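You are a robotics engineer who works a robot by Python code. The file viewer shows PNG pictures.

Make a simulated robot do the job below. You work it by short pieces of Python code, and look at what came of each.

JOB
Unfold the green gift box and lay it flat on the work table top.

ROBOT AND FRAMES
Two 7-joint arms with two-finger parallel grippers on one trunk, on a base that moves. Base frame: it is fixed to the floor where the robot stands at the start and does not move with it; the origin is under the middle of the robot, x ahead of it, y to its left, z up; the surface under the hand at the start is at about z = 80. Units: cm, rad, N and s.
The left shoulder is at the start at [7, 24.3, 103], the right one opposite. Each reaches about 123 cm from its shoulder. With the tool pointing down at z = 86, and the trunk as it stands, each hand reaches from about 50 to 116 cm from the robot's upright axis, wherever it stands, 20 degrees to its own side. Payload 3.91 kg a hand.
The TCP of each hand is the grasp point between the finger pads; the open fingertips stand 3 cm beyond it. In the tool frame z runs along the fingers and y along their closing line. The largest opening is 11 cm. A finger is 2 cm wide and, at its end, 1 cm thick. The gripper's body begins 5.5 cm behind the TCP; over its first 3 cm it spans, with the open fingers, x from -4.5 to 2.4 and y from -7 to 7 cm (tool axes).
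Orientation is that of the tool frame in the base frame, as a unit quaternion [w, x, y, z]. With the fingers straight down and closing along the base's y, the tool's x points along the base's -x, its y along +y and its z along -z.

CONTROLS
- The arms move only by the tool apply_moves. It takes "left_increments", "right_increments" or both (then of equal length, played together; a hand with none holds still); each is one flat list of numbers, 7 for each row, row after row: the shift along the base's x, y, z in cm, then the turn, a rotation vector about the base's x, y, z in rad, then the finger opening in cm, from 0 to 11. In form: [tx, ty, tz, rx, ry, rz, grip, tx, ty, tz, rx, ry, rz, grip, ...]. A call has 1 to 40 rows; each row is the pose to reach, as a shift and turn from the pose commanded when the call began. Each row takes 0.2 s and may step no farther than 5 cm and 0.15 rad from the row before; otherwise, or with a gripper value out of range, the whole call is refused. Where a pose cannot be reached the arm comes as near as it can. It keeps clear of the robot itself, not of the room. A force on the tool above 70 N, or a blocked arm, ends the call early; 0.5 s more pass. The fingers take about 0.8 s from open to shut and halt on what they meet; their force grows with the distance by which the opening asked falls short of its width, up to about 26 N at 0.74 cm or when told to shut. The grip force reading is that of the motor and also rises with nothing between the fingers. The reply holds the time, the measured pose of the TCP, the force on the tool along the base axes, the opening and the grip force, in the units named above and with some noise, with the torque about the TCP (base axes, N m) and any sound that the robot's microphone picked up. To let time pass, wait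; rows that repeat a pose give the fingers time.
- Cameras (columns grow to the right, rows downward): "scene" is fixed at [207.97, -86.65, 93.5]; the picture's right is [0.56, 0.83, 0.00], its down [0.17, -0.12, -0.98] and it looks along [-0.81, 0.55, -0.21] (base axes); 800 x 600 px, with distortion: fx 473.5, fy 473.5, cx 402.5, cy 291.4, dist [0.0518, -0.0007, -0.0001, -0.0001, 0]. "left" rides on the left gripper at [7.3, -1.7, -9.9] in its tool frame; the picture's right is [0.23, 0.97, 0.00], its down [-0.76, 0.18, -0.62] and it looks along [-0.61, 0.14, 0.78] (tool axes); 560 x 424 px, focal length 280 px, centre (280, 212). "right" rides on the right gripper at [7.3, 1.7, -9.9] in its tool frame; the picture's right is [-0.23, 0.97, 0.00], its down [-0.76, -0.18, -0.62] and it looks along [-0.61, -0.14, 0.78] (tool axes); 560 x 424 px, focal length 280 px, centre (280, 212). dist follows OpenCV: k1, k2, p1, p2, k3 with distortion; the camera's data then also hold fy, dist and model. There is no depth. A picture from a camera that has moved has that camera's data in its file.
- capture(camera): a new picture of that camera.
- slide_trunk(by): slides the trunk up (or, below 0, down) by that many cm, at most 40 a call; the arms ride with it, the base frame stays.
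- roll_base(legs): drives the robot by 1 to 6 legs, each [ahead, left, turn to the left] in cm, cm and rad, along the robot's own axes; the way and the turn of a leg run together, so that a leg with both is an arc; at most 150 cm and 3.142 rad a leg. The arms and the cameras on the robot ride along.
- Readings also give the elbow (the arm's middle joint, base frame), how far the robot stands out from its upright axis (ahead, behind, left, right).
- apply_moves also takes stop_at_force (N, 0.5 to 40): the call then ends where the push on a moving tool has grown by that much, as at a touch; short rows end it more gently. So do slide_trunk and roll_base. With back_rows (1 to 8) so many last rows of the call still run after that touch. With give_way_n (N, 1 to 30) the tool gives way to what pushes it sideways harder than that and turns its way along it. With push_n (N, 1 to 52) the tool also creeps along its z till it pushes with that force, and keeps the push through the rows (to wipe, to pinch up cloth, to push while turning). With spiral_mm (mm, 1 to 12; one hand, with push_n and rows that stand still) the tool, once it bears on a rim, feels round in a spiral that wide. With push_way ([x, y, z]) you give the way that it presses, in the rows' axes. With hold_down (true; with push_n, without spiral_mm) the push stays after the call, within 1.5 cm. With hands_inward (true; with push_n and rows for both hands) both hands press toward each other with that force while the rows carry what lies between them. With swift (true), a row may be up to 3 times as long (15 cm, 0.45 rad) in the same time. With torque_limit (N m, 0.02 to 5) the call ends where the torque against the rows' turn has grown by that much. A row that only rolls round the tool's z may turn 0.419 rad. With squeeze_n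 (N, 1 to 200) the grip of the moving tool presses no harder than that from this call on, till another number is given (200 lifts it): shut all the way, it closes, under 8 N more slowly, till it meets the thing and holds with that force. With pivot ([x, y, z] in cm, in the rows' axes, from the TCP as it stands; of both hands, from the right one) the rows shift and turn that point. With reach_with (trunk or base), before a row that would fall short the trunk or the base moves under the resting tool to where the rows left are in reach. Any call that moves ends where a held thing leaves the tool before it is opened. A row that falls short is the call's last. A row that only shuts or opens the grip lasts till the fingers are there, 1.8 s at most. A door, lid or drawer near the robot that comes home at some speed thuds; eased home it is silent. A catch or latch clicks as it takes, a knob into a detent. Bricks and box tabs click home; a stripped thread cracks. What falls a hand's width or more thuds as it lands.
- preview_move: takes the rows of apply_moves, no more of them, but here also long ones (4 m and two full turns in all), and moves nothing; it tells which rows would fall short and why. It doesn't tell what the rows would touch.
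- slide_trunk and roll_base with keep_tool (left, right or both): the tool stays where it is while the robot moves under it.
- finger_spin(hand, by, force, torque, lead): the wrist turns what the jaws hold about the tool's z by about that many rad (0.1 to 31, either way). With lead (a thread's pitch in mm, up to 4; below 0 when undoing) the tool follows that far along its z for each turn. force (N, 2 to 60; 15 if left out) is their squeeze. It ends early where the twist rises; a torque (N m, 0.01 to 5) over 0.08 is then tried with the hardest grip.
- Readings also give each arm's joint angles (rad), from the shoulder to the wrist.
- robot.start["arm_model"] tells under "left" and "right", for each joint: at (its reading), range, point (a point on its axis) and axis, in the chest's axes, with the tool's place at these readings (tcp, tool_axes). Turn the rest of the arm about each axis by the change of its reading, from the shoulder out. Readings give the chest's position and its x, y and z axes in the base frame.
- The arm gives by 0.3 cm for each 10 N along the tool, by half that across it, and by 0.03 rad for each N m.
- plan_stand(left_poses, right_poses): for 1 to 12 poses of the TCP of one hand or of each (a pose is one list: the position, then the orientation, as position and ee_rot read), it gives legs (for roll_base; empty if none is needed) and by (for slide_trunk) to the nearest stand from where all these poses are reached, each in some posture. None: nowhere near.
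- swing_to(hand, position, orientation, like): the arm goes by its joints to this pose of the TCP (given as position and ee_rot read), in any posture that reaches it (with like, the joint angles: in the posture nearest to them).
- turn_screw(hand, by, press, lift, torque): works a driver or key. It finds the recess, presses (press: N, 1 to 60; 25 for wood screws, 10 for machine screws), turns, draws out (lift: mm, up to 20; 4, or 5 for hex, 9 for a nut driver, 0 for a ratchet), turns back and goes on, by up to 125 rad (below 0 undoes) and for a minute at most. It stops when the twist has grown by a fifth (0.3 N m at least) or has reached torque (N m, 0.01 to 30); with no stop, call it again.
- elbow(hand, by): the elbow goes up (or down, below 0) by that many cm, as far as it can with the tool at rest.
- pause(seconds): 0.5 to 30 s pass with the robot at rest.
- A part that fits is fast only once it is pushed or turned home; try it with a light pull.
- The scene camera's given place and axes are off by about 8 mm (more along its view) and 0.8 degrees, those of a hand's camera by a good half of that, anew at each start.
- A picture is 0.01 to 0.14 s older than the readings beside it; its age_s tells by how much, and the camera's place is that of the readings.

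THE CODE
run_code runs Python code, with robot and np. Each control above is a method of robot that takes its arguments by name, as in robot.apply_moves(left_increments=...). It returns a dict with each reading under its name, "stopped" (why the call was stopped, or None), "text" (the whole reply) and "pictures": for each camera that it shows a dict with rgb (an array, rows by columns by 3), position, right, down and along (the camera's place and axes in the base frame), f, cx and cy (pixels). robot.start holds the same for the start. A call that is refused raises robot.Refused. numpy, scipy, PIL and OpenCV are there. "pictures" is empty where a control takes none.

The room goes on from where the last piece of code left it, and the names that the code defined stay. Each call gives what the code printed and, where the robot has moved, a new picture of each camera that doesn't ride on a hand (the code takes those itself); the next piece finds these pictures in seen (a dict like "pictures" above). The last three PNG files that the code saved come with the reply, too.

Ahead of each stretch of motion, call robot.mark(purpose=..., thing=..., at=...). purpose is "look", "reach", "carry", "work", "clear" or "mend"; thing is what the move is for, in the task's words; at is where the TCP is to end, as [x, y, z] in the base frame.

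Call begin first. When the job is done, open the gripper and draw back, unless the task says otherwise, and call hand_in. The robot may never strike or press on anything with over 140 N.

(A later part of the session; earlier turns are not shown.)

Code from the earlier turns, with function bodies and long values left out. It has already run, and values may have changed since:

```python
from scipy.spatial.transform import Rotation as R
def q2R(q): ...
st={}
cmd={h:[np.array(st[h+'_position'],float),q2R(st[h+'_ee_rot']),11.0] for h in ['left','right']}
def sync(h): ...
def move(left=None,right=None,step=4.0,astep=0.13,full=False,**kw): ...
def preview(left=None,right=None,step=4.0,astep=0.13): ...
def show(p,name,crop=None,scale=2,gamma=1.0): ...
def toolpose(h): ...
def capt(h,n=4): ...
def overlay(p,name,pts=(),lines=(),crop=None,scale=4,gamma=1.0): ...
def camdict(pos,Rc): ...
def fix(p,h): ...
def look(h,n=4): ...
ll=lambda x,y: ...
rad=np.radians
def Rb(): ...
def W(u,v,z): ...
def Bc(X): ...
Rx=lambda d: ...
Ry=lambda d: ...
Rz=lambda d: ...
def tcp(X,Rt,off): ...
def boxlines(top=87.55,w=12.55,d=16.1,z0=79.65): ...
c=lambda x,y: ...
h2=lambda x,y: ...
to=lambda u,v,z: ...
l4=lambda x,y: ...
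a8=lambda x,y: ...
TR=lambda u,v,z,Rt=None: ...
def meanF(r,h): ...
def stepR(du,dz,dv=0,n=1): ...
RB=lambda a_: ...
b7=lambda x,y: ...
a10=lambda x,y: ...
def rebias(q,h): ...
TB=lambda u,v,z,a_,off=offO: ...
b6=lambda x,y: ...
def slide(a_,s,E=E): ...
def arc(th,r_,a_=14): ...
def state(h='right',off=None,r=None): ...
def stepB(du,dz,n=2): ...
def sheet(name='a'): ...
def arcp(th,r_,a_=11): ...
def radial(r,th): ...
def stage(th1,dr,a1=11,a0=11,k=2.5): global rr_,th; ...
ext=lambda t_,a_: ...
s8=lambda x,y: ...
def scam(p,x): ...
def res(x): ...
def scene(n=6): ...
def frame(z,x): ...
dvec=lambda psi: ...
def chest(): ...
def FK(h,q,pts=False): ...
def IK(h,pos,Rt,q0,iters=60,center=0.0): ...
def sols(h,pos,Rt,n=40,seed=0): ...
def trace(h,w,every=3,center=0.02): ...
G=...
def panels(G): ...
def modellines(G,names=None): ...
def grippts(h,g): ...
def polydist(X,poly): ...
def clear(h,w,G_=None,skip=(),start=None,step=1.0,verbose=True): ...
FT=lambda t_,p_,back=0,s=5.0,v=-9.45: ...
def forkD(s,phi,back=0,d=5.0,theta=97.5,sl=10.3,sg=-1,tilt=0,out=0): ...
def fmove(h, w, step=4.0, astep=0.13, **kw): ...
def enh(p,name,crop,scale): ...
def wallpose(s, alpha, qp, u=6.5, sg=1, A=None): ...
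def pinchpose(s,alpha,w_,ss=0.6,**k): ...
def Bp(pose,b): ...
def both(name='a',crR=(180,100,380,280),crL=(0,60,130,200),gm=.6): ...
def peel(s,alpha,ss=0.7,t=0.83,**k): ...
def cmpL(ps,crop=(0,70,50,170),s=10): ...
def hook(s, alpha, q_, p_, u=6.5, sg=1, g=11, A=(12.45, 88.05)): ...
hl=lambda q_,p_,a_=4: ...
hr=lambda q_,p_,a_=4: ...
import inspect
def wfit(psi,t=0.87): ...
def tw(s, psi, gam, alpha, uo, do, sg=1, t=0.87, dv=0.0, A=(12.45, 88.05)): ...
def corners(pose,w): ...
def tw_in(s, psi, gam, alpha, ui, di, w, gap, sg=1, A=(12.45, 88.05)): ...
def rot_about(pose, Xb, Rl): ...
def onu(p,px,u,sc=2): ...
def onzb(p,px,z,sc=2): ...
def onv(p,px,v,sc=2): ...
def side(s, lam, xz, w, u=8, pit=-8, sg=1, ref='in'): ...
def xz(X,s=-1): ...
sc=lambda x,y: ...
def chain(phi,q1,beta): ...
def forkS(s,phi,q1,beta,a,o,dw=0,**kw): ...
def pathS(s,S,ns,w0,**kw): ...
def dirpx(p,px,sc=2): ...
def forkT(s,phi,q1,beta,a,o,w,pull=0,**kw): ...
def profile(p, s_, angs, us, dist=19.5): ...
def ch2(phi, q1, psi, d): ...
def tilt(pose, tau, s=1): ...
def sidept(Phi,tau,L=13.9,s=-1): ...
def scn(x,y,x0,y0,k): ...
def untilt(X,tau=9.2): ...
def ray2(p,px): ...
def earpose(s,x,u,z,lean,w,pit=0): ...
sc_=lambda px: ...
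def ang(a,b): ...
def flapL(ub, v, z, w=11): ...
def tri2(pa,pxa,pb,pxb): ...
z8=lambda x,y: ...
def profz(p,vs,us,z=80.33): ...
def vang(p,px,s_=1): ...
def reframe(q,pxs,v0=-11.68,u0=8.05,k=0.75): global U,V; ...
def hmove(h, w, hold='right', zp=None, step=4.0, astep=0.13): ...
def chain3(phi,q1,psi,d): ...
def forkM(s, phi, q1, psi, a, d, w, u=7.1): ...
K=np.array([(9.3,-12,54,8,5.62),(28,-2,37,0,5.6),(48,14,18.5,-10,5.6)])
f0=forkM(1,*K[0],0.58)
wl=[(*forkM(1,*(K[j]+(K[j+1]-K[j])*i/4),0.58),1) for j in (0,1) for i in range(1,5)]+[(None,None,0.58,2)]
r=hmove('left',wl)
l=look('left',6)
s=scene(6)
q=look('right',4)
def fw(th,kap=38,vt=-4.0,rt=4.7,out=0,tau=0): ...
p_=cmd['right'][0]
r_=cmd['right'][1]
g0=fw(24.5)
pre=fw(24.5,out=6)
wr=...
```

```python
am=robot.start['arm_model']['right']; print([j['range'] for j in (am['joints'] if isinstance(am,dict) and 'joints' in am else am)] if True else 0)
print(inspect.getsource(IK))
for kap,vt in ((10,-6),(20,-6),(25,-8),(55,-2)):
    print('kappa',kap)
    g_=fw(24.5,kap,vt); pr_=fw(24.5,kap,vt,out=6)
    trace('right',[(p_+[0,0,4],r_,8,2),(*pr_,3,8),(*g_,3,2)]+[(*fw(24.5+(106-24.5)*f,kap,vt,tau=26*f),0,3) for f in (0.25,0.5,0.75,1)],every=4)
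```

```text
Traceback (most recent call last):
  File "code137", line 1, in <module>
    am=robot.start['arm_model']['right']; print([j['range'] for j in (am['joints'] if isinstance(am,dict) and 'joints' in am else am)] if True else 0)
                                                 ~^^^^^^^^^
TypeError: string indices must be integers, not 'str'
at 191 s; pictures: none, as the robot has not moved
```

```python
print(robot.start['arm_model']['right'])
for kap,vt in ((10,-6),(20,-6),(25,-8),(55,-2)):
    print('kappa',kap)
    g_=fw(24.5,kap,vt); pr_=fw(24.5,kap,vt,out=6)
    trace('right',[(p_+[0,0,4],r_,8,2),(*pr_,3,8),(*g_,3,2)]+[(*fw(24.5+(106-24.5)*f,kap,vt,tau=26*f),0,3) for f in (0.25,0.5,0.75,1)],every=4)
```

```text
{'at': [-0.04869, 2.00242, 0.21276, 1.71793, -1.1198, 1.66225, -2.91976], 'range': [[-1.15192, 2.96706], [-0.40143, 2.56563], [-2.56563, 2.56563], [0.03491, 2.51327], [-2.86234, 2.86234], [-2.00713, 2.00713], [-3.00197, 3.00197]], 'point': [[8.17, -15.28, -0.25], [8.17, -23.94, -0.22], [8.58, -38.66, 6.6], [13.19, -72.66, 23.0], [29.36, -72.42, 25.73], [62.39, -64.93, 28.09], [62.27, -64.96, 22.59]], 'axis': [[0.0, -1.0, 0.003], [-0.9982, 0.0001, 0.06], [0.0251, -0.907, 0.4204], [-0.1575, 0.4116, 0.8976], [0.9729, 0.2207, 0.0695], [-0.2212, 0.9752, -0.0004], [-0.0212, -0.0053, -0.9998]], 'slides': [False, False, False, False, False, False, False], 'tcp': [61.99, -65.03, 9.09], 'tool_axes': [[-0.9998, -0.0012, 0.0212], [-0.0013, 1.0, -0.0052], [-0.0212, -0.0053, -0.9998]]}
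kappa 10
0 [-0.74  2.33  0.42  1.88 -1.13  1.01 -0.93] 0.0 [ 35. -62. 129.]
4 [-0.58  2.24  0.38  2.07 -1.26  0.91 -0.79] 0.0 [ 29. -65. 131.]
8 [-0.39  2.14  0.3   2.3  -1.52  0.78 -0.54] 0.0 [ 22. -69. 130.]
12 [-0.5   2.14  0.31  2.36 -1.9   0.68 -0.26] 0.0 [ 25. -69. 128.]
16 [-0.54  1.94  0.36  2.49 -2.47  0.81  0.  ] 0.0 [ 21. -74. 119.]
20 [-0.86  1.75  0.6   2.51 -2.86  0.94  0.09] 6.55 [ 18. -77. 109.]
23 [-1.15  1.71  0.81  2.51 -2.86  1.03  0.23] 23.2 [ 18. -77. 105.]
kappa 20
0 [-0.74  2.33  0.42  1.88 -1.13  1.01 -0.93] 0.0 [ 35. -62. 129.]
4 [-0.59  2.19  0.4   2.06 -1.23  0.9  -0.86] 0.0 [ 28. -67. 129.]
8 [-0.39  1.99  0.31  2.27 -1.42  0.77 -0.74] 0.0 [ 19. -73. 124.]
12 [-0.49  2.01  0.3   2.33 -1.74  0.58 -0.51] 0.0 [ 21. -73. 123.]
16 [-0.5   1.8   0.33  2.45 -2.33  0.64 -0.25] 0.0 [ 17. -76. 113.]
20 [-0.73  1.65  0.49  2.51 -2.86  0.67 -0.05] 1.92 [ 13. -78. 106.]
23 [-1.15  1.62  0.82  2.51 -2.86  0.73  0.2 ] 22.78 [ 13. -78. 103.]
kappa 25
0 [-0.74  2.33  0.42  1.88 -1.13  1.01 -0.93] 0.0 [ 35. -62. 129.]
4 [-0.58  2.15  0.4   2.05 -1.21  0.91 -0.91] 0.0 [ 27. -68. 127.]
8 [-0.36  1.88  0.31  2.24 -1.35  0.82 -0.88] 0.0 [ 17. -75. 118.]
12 [-0.45  1.89  0.28  2.3  -1.59  0.59 -0.74] 0.0 [ 18. -75. 118.]
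16 [-0.35  1.66  0.22  2.41 -2.12  0.59 -0.55] 0.0 [ 12. -78. 108.]
20 [-0.3   1.36  0.19  2.47 -2.5   0.61 -0.61] 0.0 [  7. -77.  92.]
23 [-0.26  1.08  0.17  2.47 -2.63  0.56 -0.85] 0.0 [  4. -72.  79.]
kappa 55
0 [-0.74  2.33  0.42  1.88 -1.13  1.01 -0.93] 0.0 [ 35. -62. 129.]
4 [-0.67  2.09  0.48  2.   -1.08  0.89 -1.06] 0.0 [ 27. -70. 124.]
8 [-0.68  1.8   0.54  2.12 -0.9   0.73 -1.36] 0.0 [ 18. -76. 112.]
12 [-0.81  1.84  0.55  2.17 -0.56  0.48 -1.73] 0.0 [ 21. -76. 112.]
16 [-0.76  1.74  0.52  2.26 -0.64  0.31 -1.95] 0.0 [ 17. -77. 109.]
20 [-0.93  1.65  0.66  2.3  -0.44  0.17 -2.47] 0.0 [ 14. -78. 105.]
24 [-1.15  1.62  1.    2.31  0.5   0.2  -3.  ] 26.93 [ 13. -78. 104.]
at 191 s; pictures: none, as the robot has not moved
```

```python
KAP=35; VT=-4.5; RT=4.6
g0=fw(24.5,KAP,VT,RT); pre=fw(24.5,KAP,VT,RT,out=5.5); pre2=fw(24.5,KAP,VT,RT,out=3.5)
p_=cmd['right'][0]; r_=cmd['right'][1]
wr=[(p_+[0,0,3.5],r_,8,2),(W(3.5,-12.5,92.5),(R.from_rotvec(0.5*(pre[1]*r_.inv()).as_rotvec())*r_),5,3),(*pre,3.2,3),(*pre2,3.2,1)]
clear('right',wr)
wl=[(*side(1,-4,sidept(31,0),3.6,u=7.3),3)]
print(np.round(sidept(31,0),2))
preview(right=wr+[(*g0,3,2),(*tilt(g0,9.2,-1),0,2),(*g0,0,2)]+[(*fw(24.5+(106-24.5)*f,KAP,VT,RT,tau=30*f),0,3) for f in (0.25,0.5,0.75,1)])
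robot.mark(purpose='reach',thing='front wall of the green gift box',at=list(g0[0]))
r=move(left=wl,right=wr)
q=look('right',4); show(q,'q',None,2,0.8)
overlay(q,'q2',lines=modellines(G,['front','floor','earFR']),scale=2,gamma=0.8)
l=look('left',3); show(l,'l',None,2,0.8)
```

```text
right {'floor': (np.float64(0.76), 0.04, [1.0, 5.4, 3.0]), 'front': (np.float64(0.25), 0.71, [-1.0, -3.0, 3.0]), 'earFR': (np.float64(1.42), 0.67, [-1.0, -3.1, 3.0]), 'outR': (np.float64(0.32), 0.04, [1.0, -5.4, 3.0]), 'table': (np.float64(0.62), 0.04, [1.0, -5.4, 3.0])}
[ 7.08 11.9 ]
every row is in reach
t 194.2 rows 9
left pos [73.23, -4.73, 94.98] q [0.035, 0.997, -0.016, 0.067] F [0.2, 0.1, 0.3] T [-0.03, -0.05, 0.0] w 3.61 ff 0.0
right pos [60.99, -33.84, 89.33] q [-0.056, 0.627, 0.692, 0.353] F [-0.3, 0.5, -0.4] T [-0.01, 0.01, 0.05] w 3.21 ff 0.2
  >> left joints allow a turn about the tool's z of: [4.189, -1.571]
  >> right joints allow a turn about the tool's z of: [5.76, -1.92]
at 194 s; pictures: scene, q.png, q2.png, l.png
```

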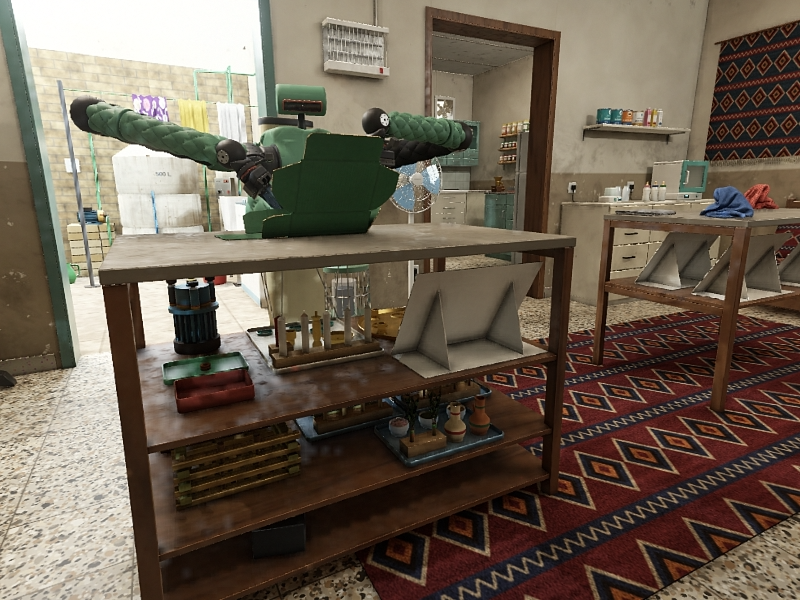

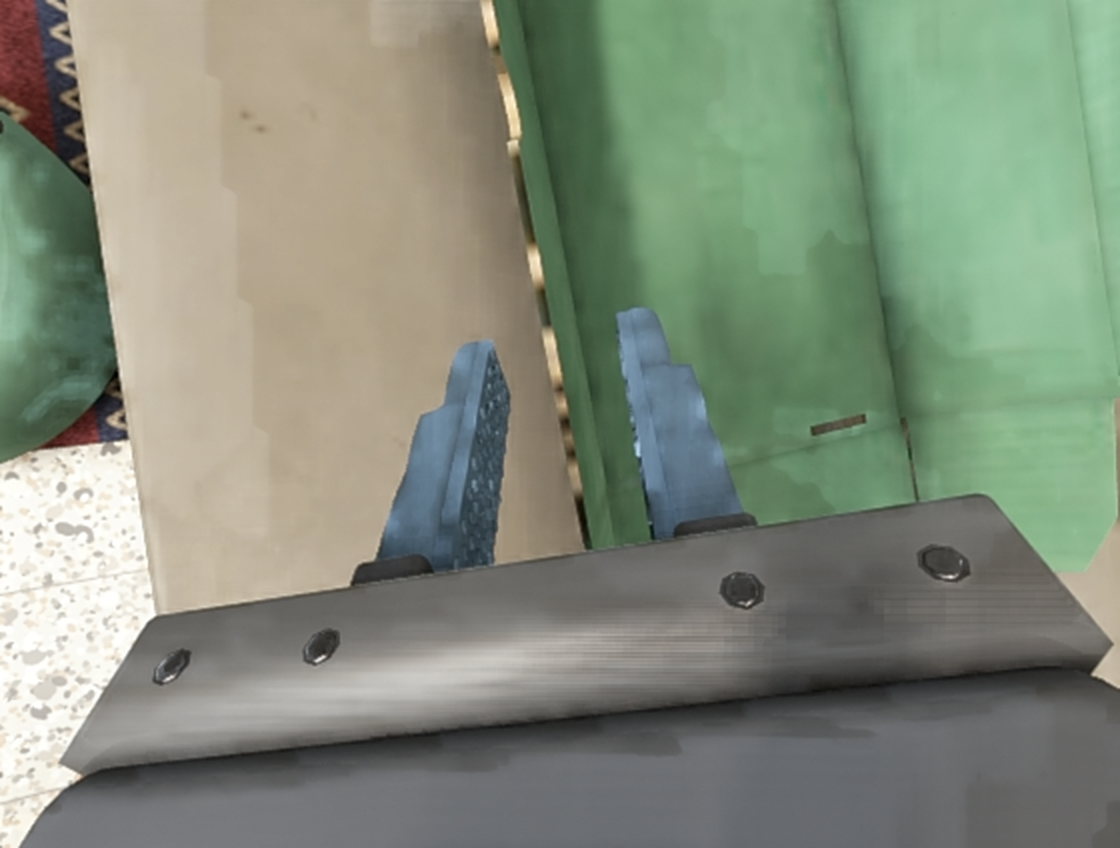

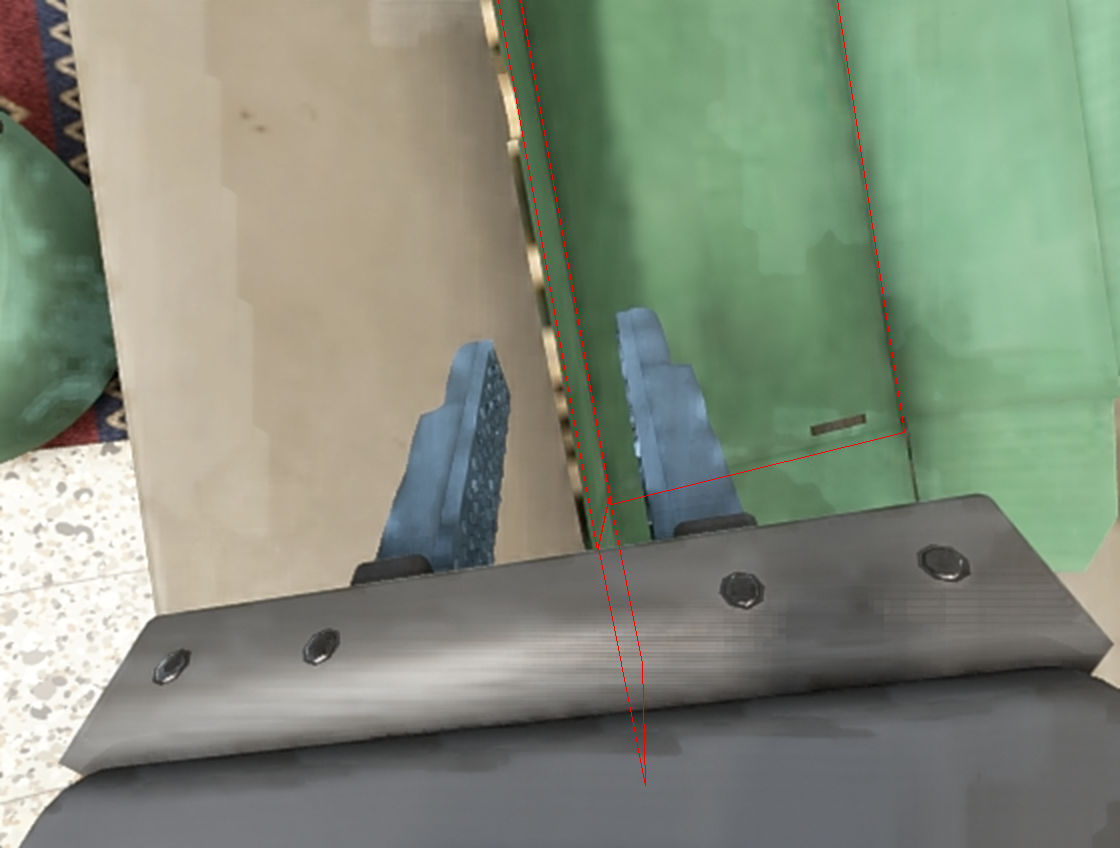

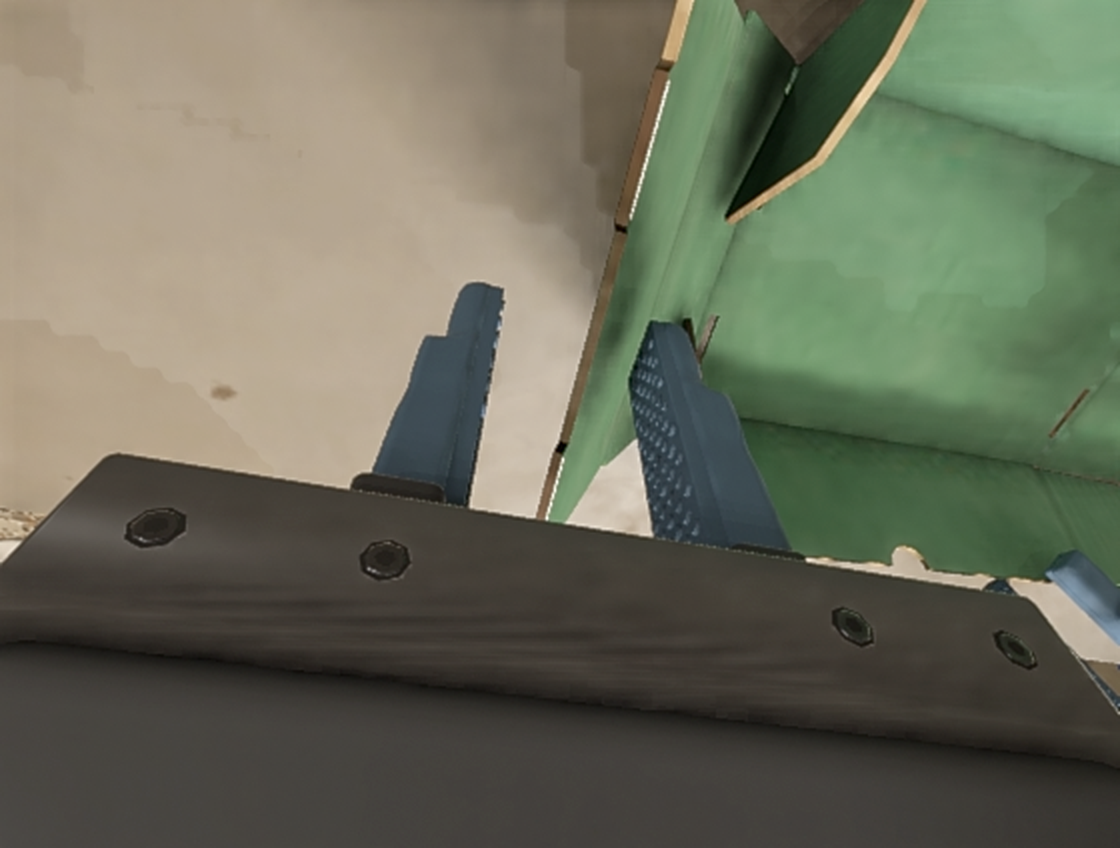

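```python
TH0=26.0
g0=fw(TH0,KAP,VT,RT)
r=move(right=[(*g0,2.0,2),(None,None,0,3)],squeeze_n=200)
robot.mark(purpose='work',thing='left side of the green gift box',at=list(side(1,0,sidept(110.5,9.2),3.6,u=7.5,pit=0)[0]))
Phis=np.linspace(31,110.5,10)[1:]; taus=np.clip((Phis-35)/65,0,1); taus=9.2*(3*taus**2-2*taus**3)
wl=[];wr=[]
for Ph,ta in zip(Phis,taus):
    f=np.clip((90-Ph)/55,0,1)
    wl.append((*side(1,-4*f,sidept(Ph,ta),3.6,u=7.5,pit=-8*f),1)); wr.append((*tilt(g0,ta,-1),0,1))
wl.append((None,None,3.6,2)); wr.append((None,None,0,2))
r=move(left=wl,right=wr)
print(meanF(r,'left'),meanF(r,'right'),Rb().inv().apply(r['right_torque']))
s=scene(8); show(s,'s',(205,120,450,250),5.5,0.7); show(s,'s2',(340,200,430,245),14,0.7)
l=look('left',3); show(l,'l',None,2,0.8)
```

```text
t 197.0 rows 5
right pos [62.18, -32.1, 86.56] q [-0.05, 0.623, 0.693, 0.36] F [0.7, 0.1, -0.1] T [0.12, 0.05, 0.02] w 0.27 ff 25.4
  >> left_mean force: [0.19, 0.03, 0.1]
  >> right_mean force: [-0.04, 0.12, 0.1]
  >> right joints allow a turn about the tool's z of: [6.109, -2.094]
t 199.6 rows 11
left pos [74.04, 1.51, 84.56] q [-0.004, 1.0, -0.021, 0.0] F [0.0, 0.4, -0.7] T [0.0, 0.02, 0.01] w 3.61 ff 0.0
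right pos [62.13, -33.15, 87.48] q [-0.094, 0.614, 0.665, 0.414] F [0.2, 0.1, -0.8] T [-0.34, -0.01, 0.07] w 0.27 ff 26.4
  >> left_mean force: [0.19, 0.05, -0.12]
  >> right_mean force: [0.35, 0.29, 1.13]
  >> left joints allow a turn about the tool's z of: [4.189, -1.745]
  >> right joints allow a turn about the tool's z of: [6.109, -1.92]
[ 0.19  0.06 -0.12] [0.34 0.3  1.13] [-0.34 -0.02  0.07]
at 200 s; pictures: scene, s.png, s2.png, l.png
```

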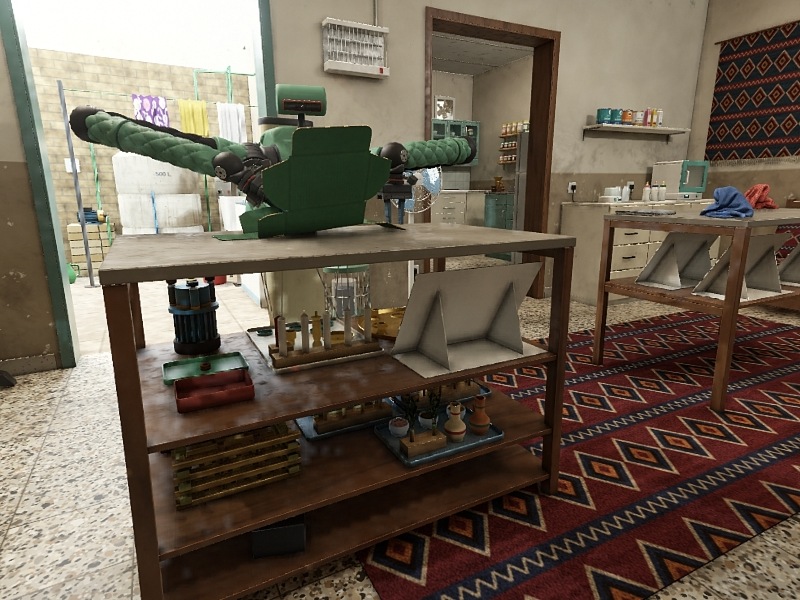

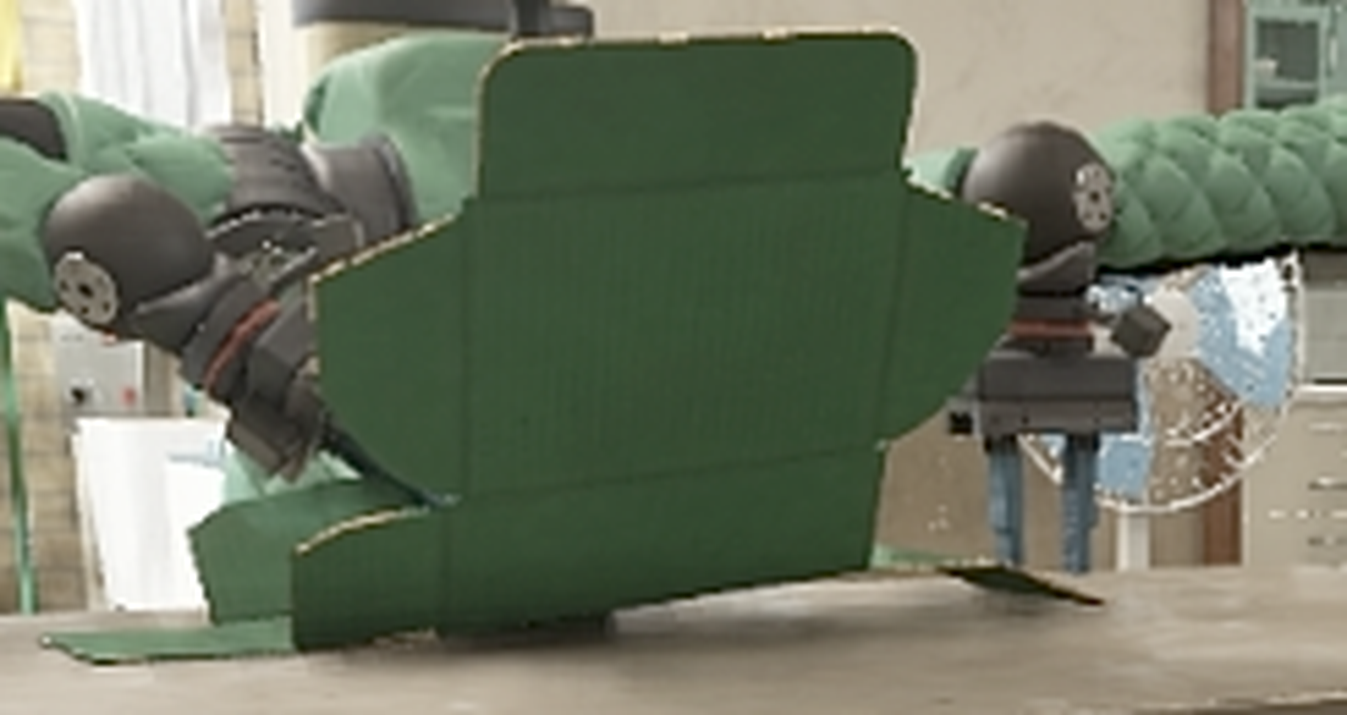

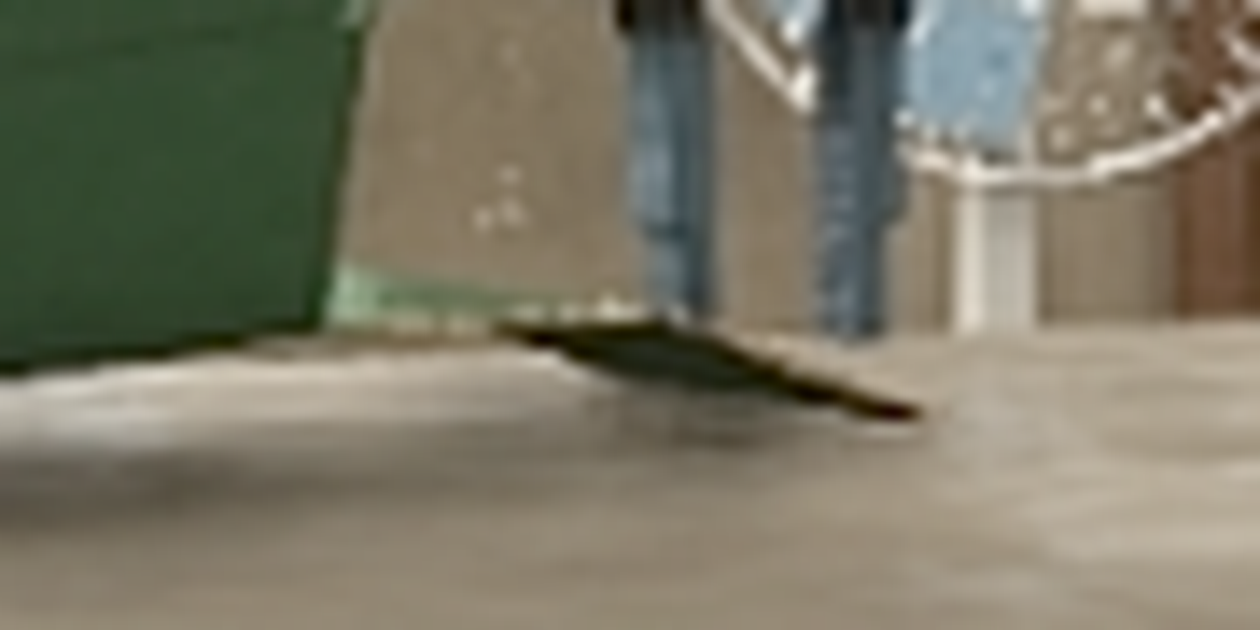

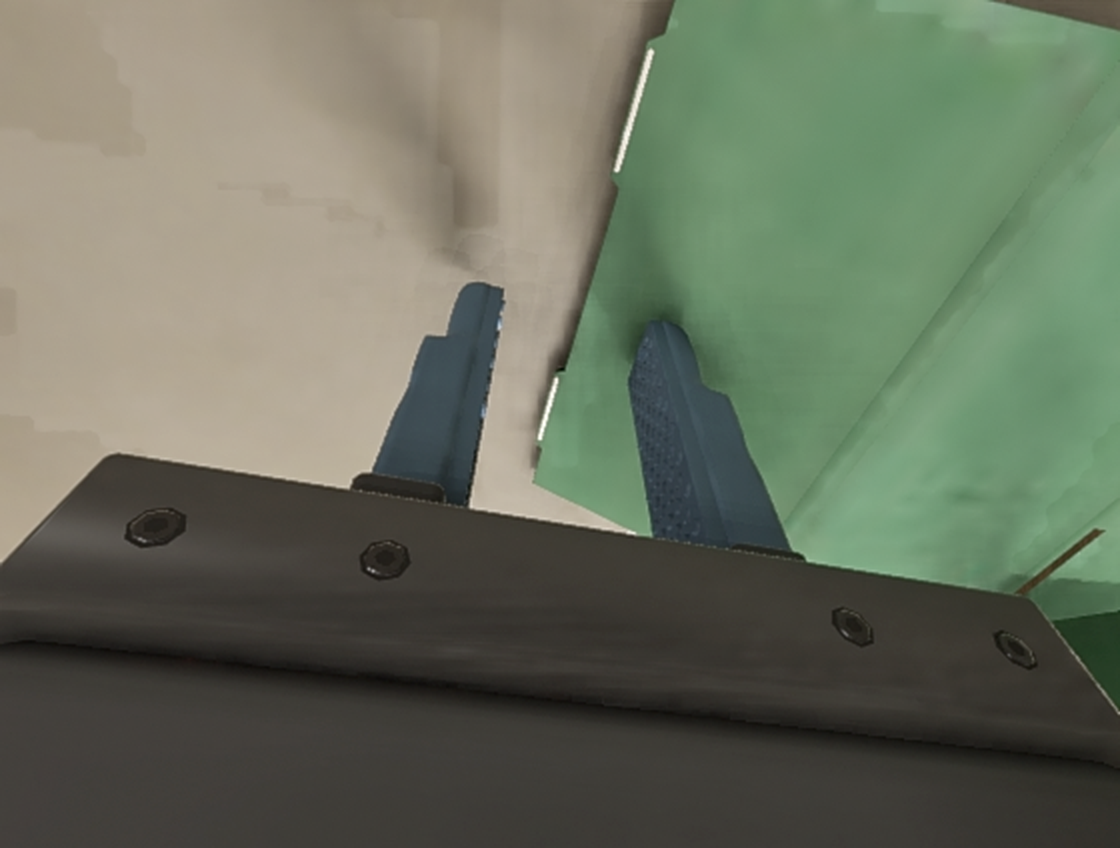

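```python
P=[xz(onu(s,scn(*px,205,120,5.5),u_),1) for px,u_ in [((440,636),15.9),((868,568),15.9)]]+[xz(onu(s,scn(*px,340,200,14),u_),1) for px,u_ in [((325,326),16),((635,322),16),((665,322),15.55),((920,412),15.55)]]
print(np.round(P,2))
for a,b in ((0,1),(2,3),(4,5)):
    d=P[b]-P[a]; print(round(np.degrees(np.arctan2(d[1],d[0])),1),round(np.linalg.norm(d),2))
print(np.round([xz(c_,1) for c_ in corners((np.array(st['left_position']),q2R(st['left_ee_rot'])),3.6)],2))
for z in (80.4,80.7,81): print(z,[np.round(onzb(l,px,z),2) for px in [(535,482),(618,186),(677,0)]])
```

```text
[[-25.39   0.53]
 [ -1.11   2.88]
 [ -1.03   2.88]
 [  6.72   2.62]
 [  7.76   2.55]
 [ 14.51   0.19]]
5.5 24.39
-1.9 7.75
-19.2 7.15
[[17.18  1.37]
 [17.18  1.37]
 [13.58  1.35]
 [13.58  1.35]]
80.4 [array([ 1.27, 27.54, 80.4 ]), array([11.24, 27.56, 80.4 ]), array([14.85, 27.43, 80.4 ])]
80.7 [array([ 1.56, 27.59, 80.7 ]), array([11.32, 27.6 , 80.7 ]), array([14.84, 27.48, 80.7 ])]
81 [array([ 1.85, 27.63, 81.  ]), array([11.39, 27.65, 81.  ]), array([14.84, 27.53, 81.  ])]
at 200 s; pictures: none, as the robot has not moved
```

```python
g1=rot_about((cmd['right'][0]+[0,0,0.75],cmd['right'][1]),Bc(cmd['right'][0]+[0,0,0.75]),Rx(1.5))
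r=move(right=[(*g1,0,2),(None,None,0,2)])
print(meanF(r,'left'),meanF(r,'right'),Rb().inv().apply(r['right_torque']))
s=scene(8); show(s,'s',(205,120,450,250),5.5,0.7); show(s,'s2',(340,200,430,245),14,0.7)
```

```text
t 200.5 rows 4
right pos [62.14, -33.06, 88.37] q [-0.104, 0.615, 0.659, 0.421] F [-1.6, -0.4, -1.7] T [-0.26, 0.06, 0.02] w 0.27 ff 25.8
  >> left_mean force: [0.68, 0.14, 1.24]
  >> right_mean force: [-0.44, -0.24, -0.68]
  >> right joints allow a turn about the tool's z of: [6.109, -1.92]
[0.67 0.17 1.24] [-0.43 -0.26 -0.68] [-0.26  0.05  0.02]
at 201 s; pictures: scene, s.png, s2.png
```

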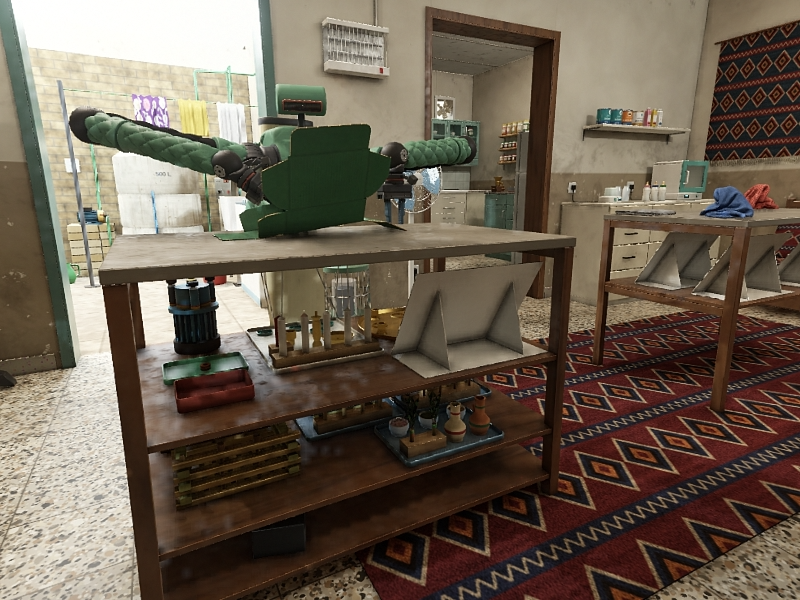

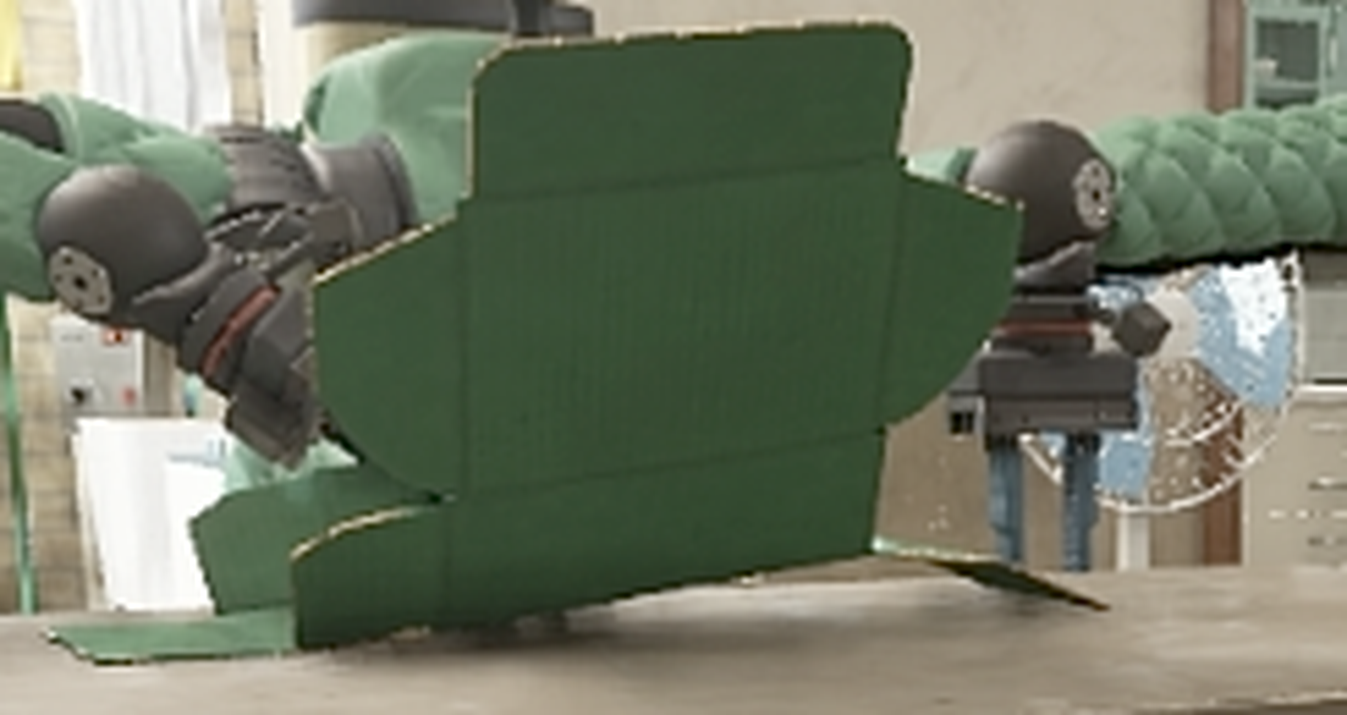

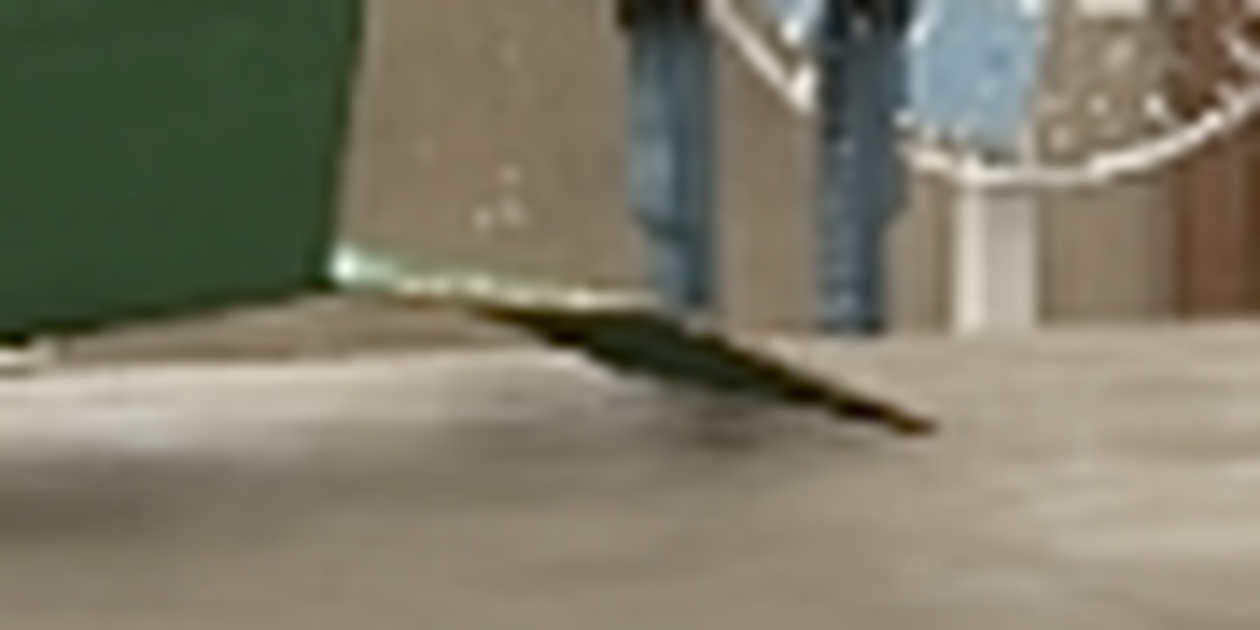

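```python
P=[xz(onu(s,scn(*px,205,120,5.5),u_),1) for px,u_ in [((444,631),15.9),((872,552),15.9)]]+[xz(onu(s,scn(*px,340,200,14),u_),1) for px,u_ in [((332,283),16),((645,307),16),((670,314),15.55),((935,428),15.55)]]
print(np.round(P,2))
for a,b in ((0,1),(2,3),(4,5)):
    d=P[b]-P[a]; print(round(np.degrees(np.arctan2(d[1],d[0])),1),round(np.linalg.norm(d),2))
q=look('right',3); show(q,'q',None,2,0.8)
```

```text
[[-25.17   0.77]
 [ -0.84   3.74]
 [ -0.83   3.79]
 [  6.99   2.94]
 [  7.89   2.72]
 [ 14.92  -0.2 ]]
7.0 24.52
-6.2 7.86
-22.6 7.61
at 201 s; pictures: q.png
```

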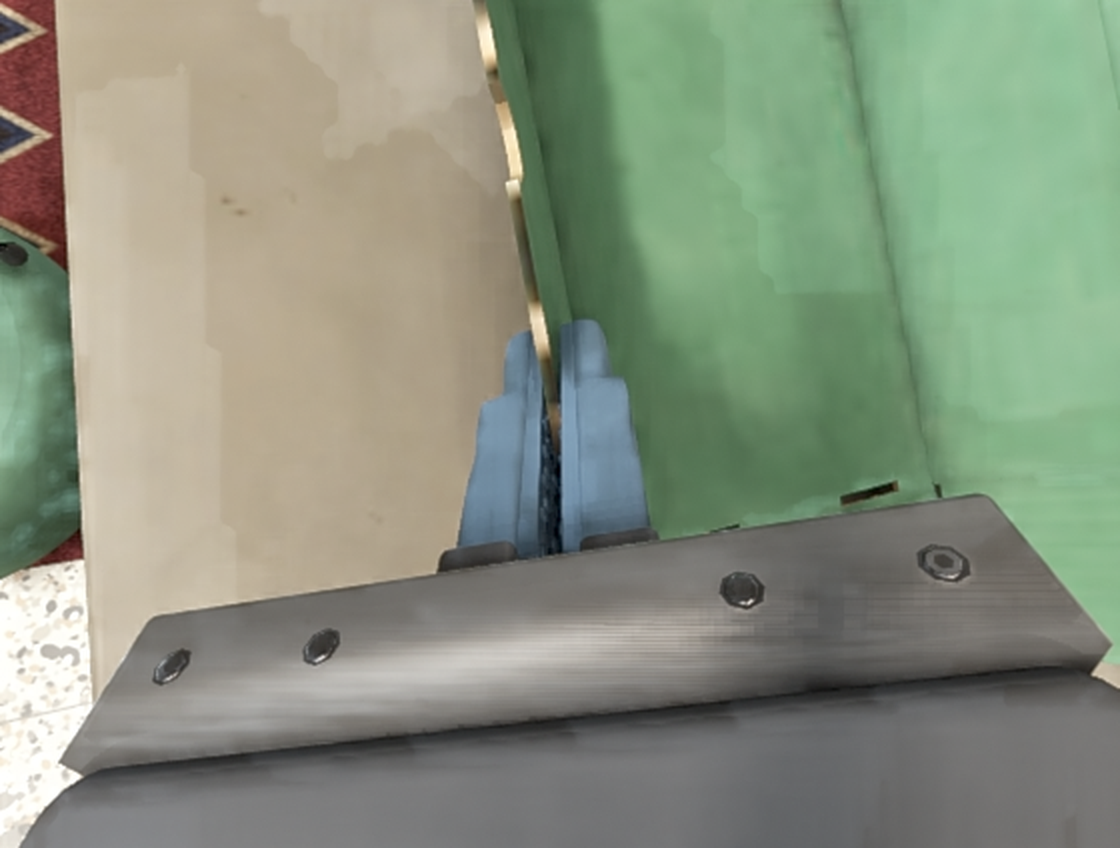

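```python
G.update(outL=0,front=64,back=60,earFL=55,earBL=55)
mid=earpose(1,9,8,10.5,4,5)
wl=[(cmd['left'][0]+[0,0,2.2],Rz(-8)*cmd['left'][1],3.6,2),(mid[0],Rz(25)*mid[1],4.5,8),(*earpose(1,1.2,8.2,11.0,0,5.2),4)]
clear('left',wl,skip=('innerL',)); 
robot.mark(purpose='reach',thing='left ears of the green gift box',at=list(earpose(1,1.2,8.2,3.5,0,5.2)[0]))
r=move(left=wl,right=[(*g0,0,5)])
print(Rb().inv().apply(r['right_force']),Rb().inv().apply(r['right_torque']))
l=look('left',4); show(l,'l',None,2,0.8)
overlay(l,'l2',lines=modellines(G,['front','floor','earFL','earBL','back','outL']),scale=2,gamma=0.8)
s=scene(6); overlay(s,'s',lines=modellines(G,['back','lid','tuck','outL','innerL','innerR']),crop=(205,120,430,250),scale=6,gamma=0.7)
```

```text
left {}
t 204.2 rows 14
left pos [74.0, -12.61, 94.32] q [0.004, -0.694, 0.72, 0.0] F [-0.3, 0.1, 0.8] T [0.04, -0.02, 0.01] w 5.18 ff 0.0
right pos [62.15, -32.04, 86.55] q [-0.052, 0.621, 0.69, 0.368] F [1.0, -0.1, 1.0] T [0.48, -0.13, -0.09] w 0.27 ff 26.4
  >> left joints allow a turn about the tool's z of: [2.618, -3.316]
  >> right joints allow a turn about the tool's z of: [6.109, -2.094]
[ 1.   -0.06  1.  ] [ 0.48 -0.11 -0.09]
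at 204 s; pictures: scene, l.png, l2.png, s.png
```

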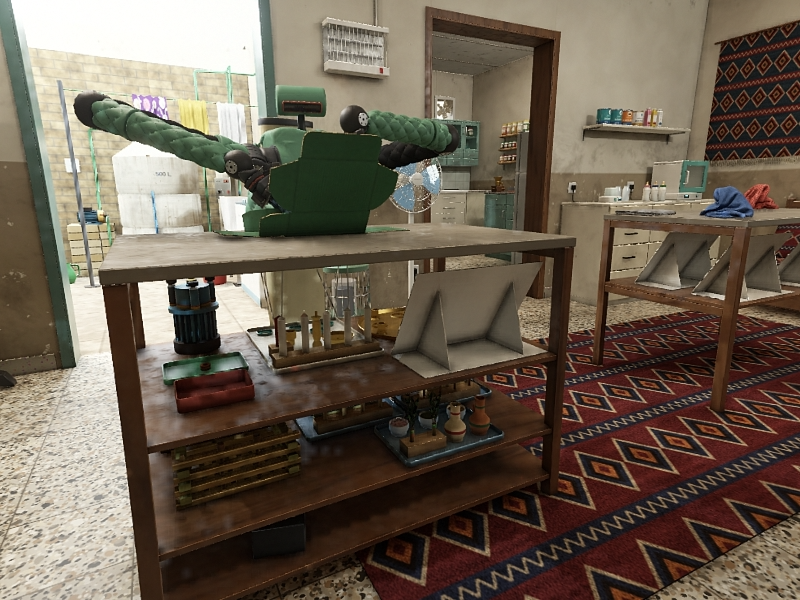

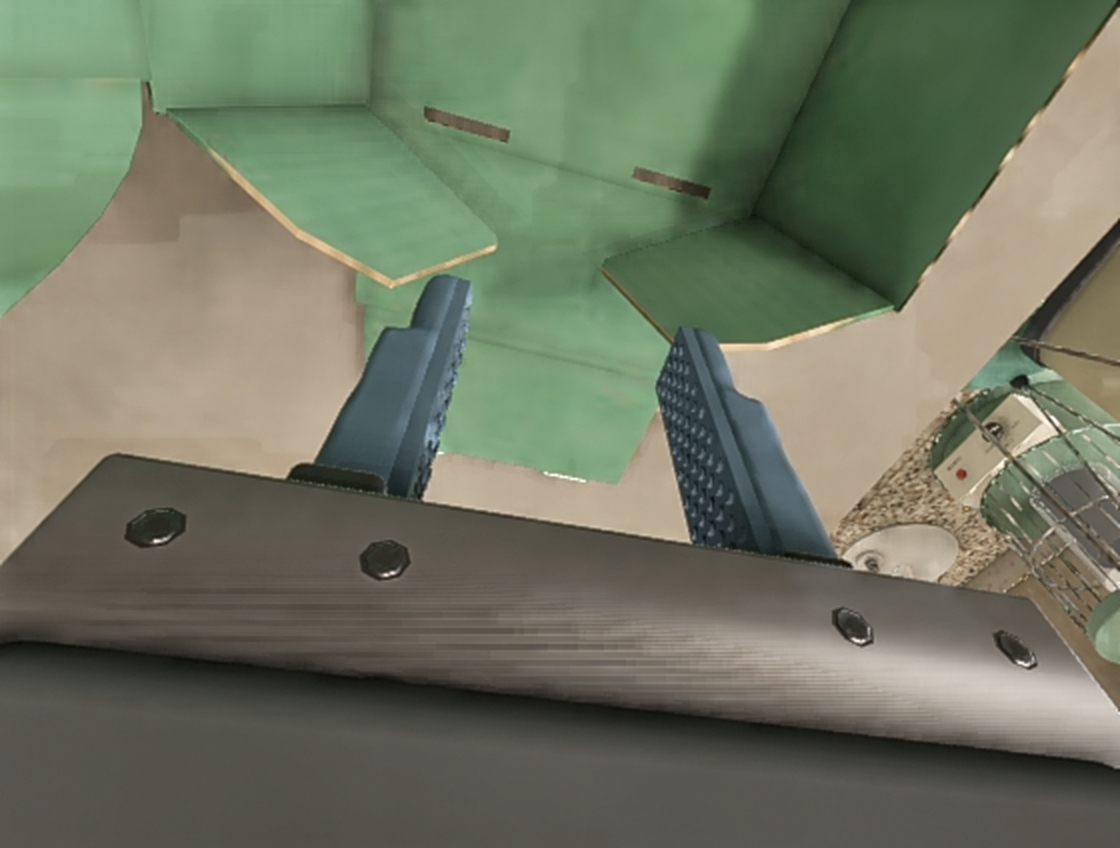

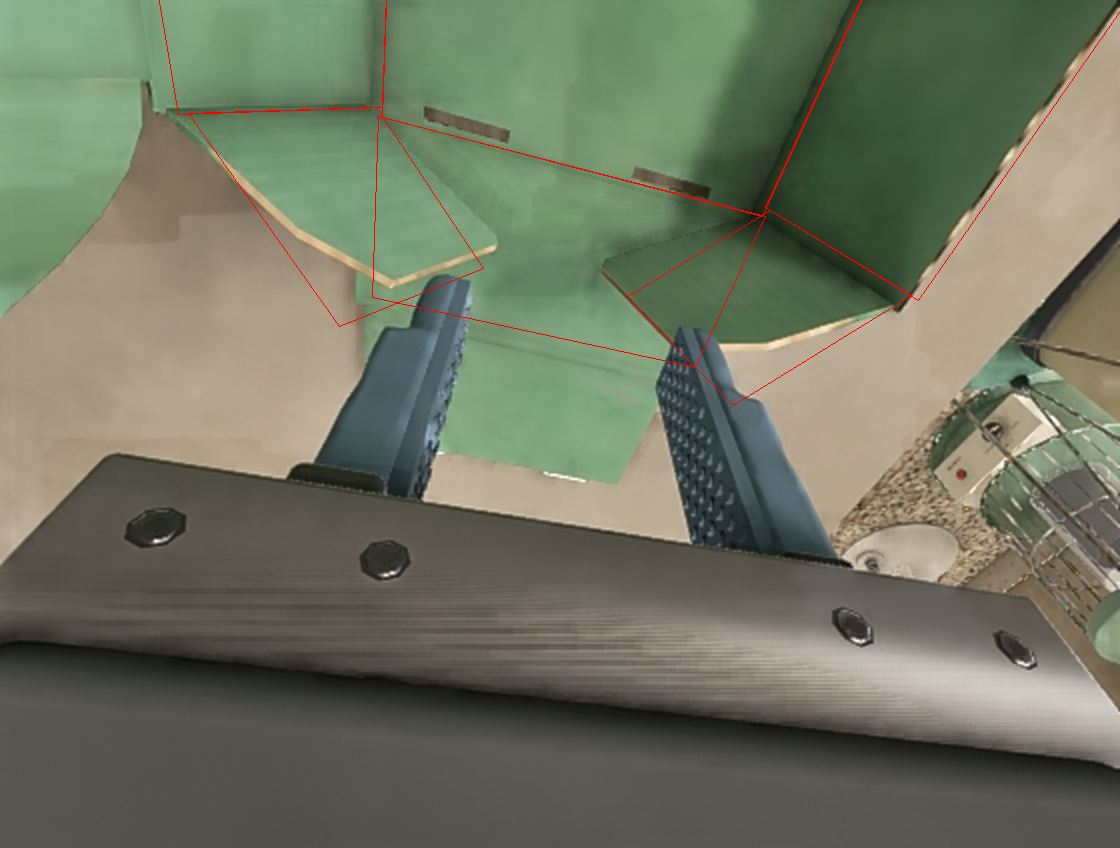

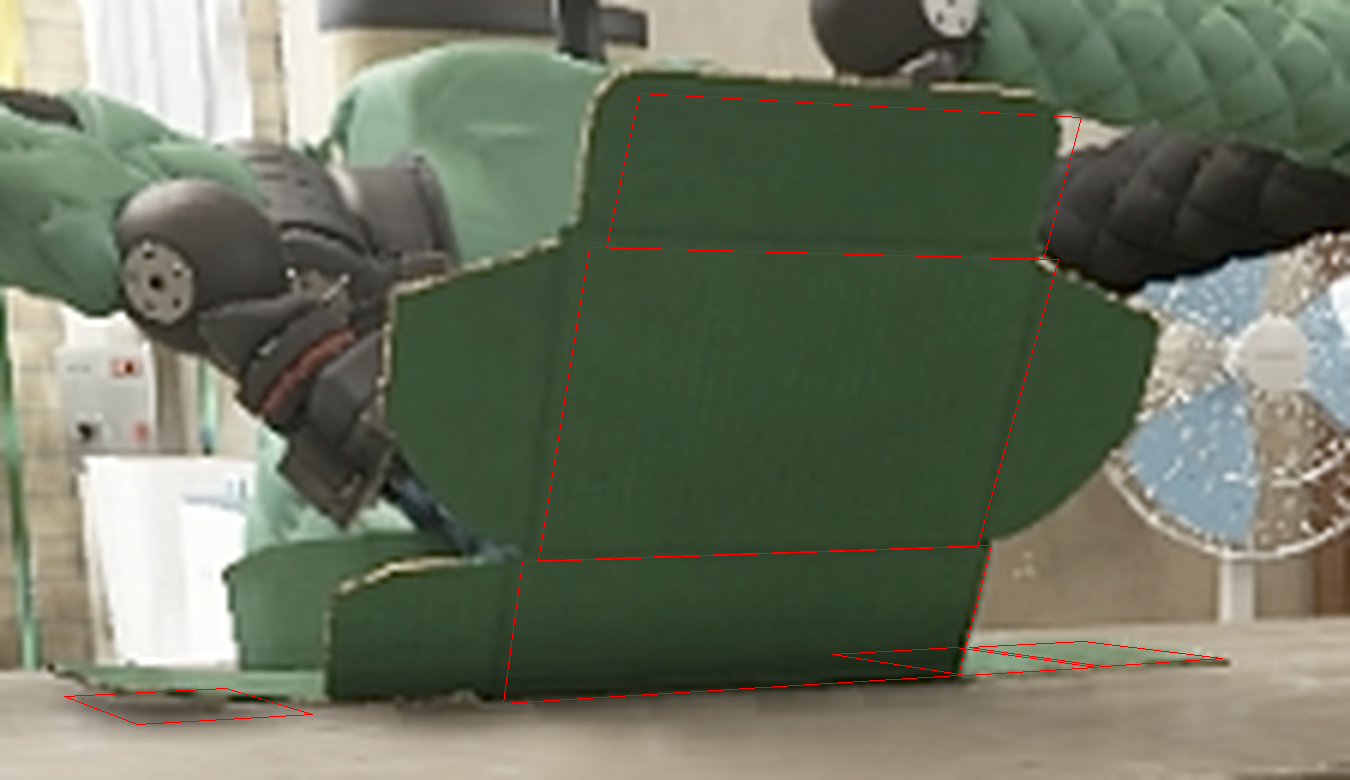

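```python
print('floor',[np.round(onzb(l,px,80.33),2) for px in [(755,215),(850,0),(370,105),(373,0),(425,114),(710,193)]])
for z in (86.9,87.2): print('front top',z,np.round(onzb(l,(897,306),z),2),np.round(onzb(l,(1112,0),z),2))
for z in (86.7,87.0): print('lid crease',z,np.round(onzb(l,(150,82),z),2),np.round(onzb(l,(158,113),z),2))
for z in (88.5,89.5): print('far tops',z,np.round(onzb(l,(392,286),z),2),np.round(onzb(l,(675,345),z),2))
for z in (83.5,84): print('far bottoms',z,np.round(onzb(l,(496,247),z),2),np.round(onzb(l,(603,266),z),2))
```

```text
floor [array([ 0.51, 12.25, 80.33]), array([ 0.57,  4.91, 80.33]), array([16.29, 11.9 , 80.33]), array([16.27,  8.67, 80.33]), array([14.26, 11.72, 80.33]), array([ 2.68, 11.86, 80.33])]
front top 86.9 [-2.82 12.32 86.9 ] [-3.01  3.88 86.9 ]
front top 87.2 [-2.59 12.22 87.2 ] [-2.78  3.92 87.2 ]
lid crease 86.7 [20.39 11.3  86.7 ] [20.33 12.05 86.7 ]
lid crease 87.0 [20.21 11.22 87.  ] [20.15 11.96 87.  ]
far tops 88.5 [13.36 14.78 88.5 ] [ 4.42 14.67 88.5 ]
far tops 89.5 [13.14 14.25 89.5 ] [ 4.78 14.15 89.5 ]
far bottoms 83.5 [10.7  14.88 83.5 ] [ 6.57 14.64 83.5 ]
far bottoms 84 [10.68 14.68 84.  ] [ 6.66 14.45 84.  ]
at 204 s; pictures: none, as the robot has not moved
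```

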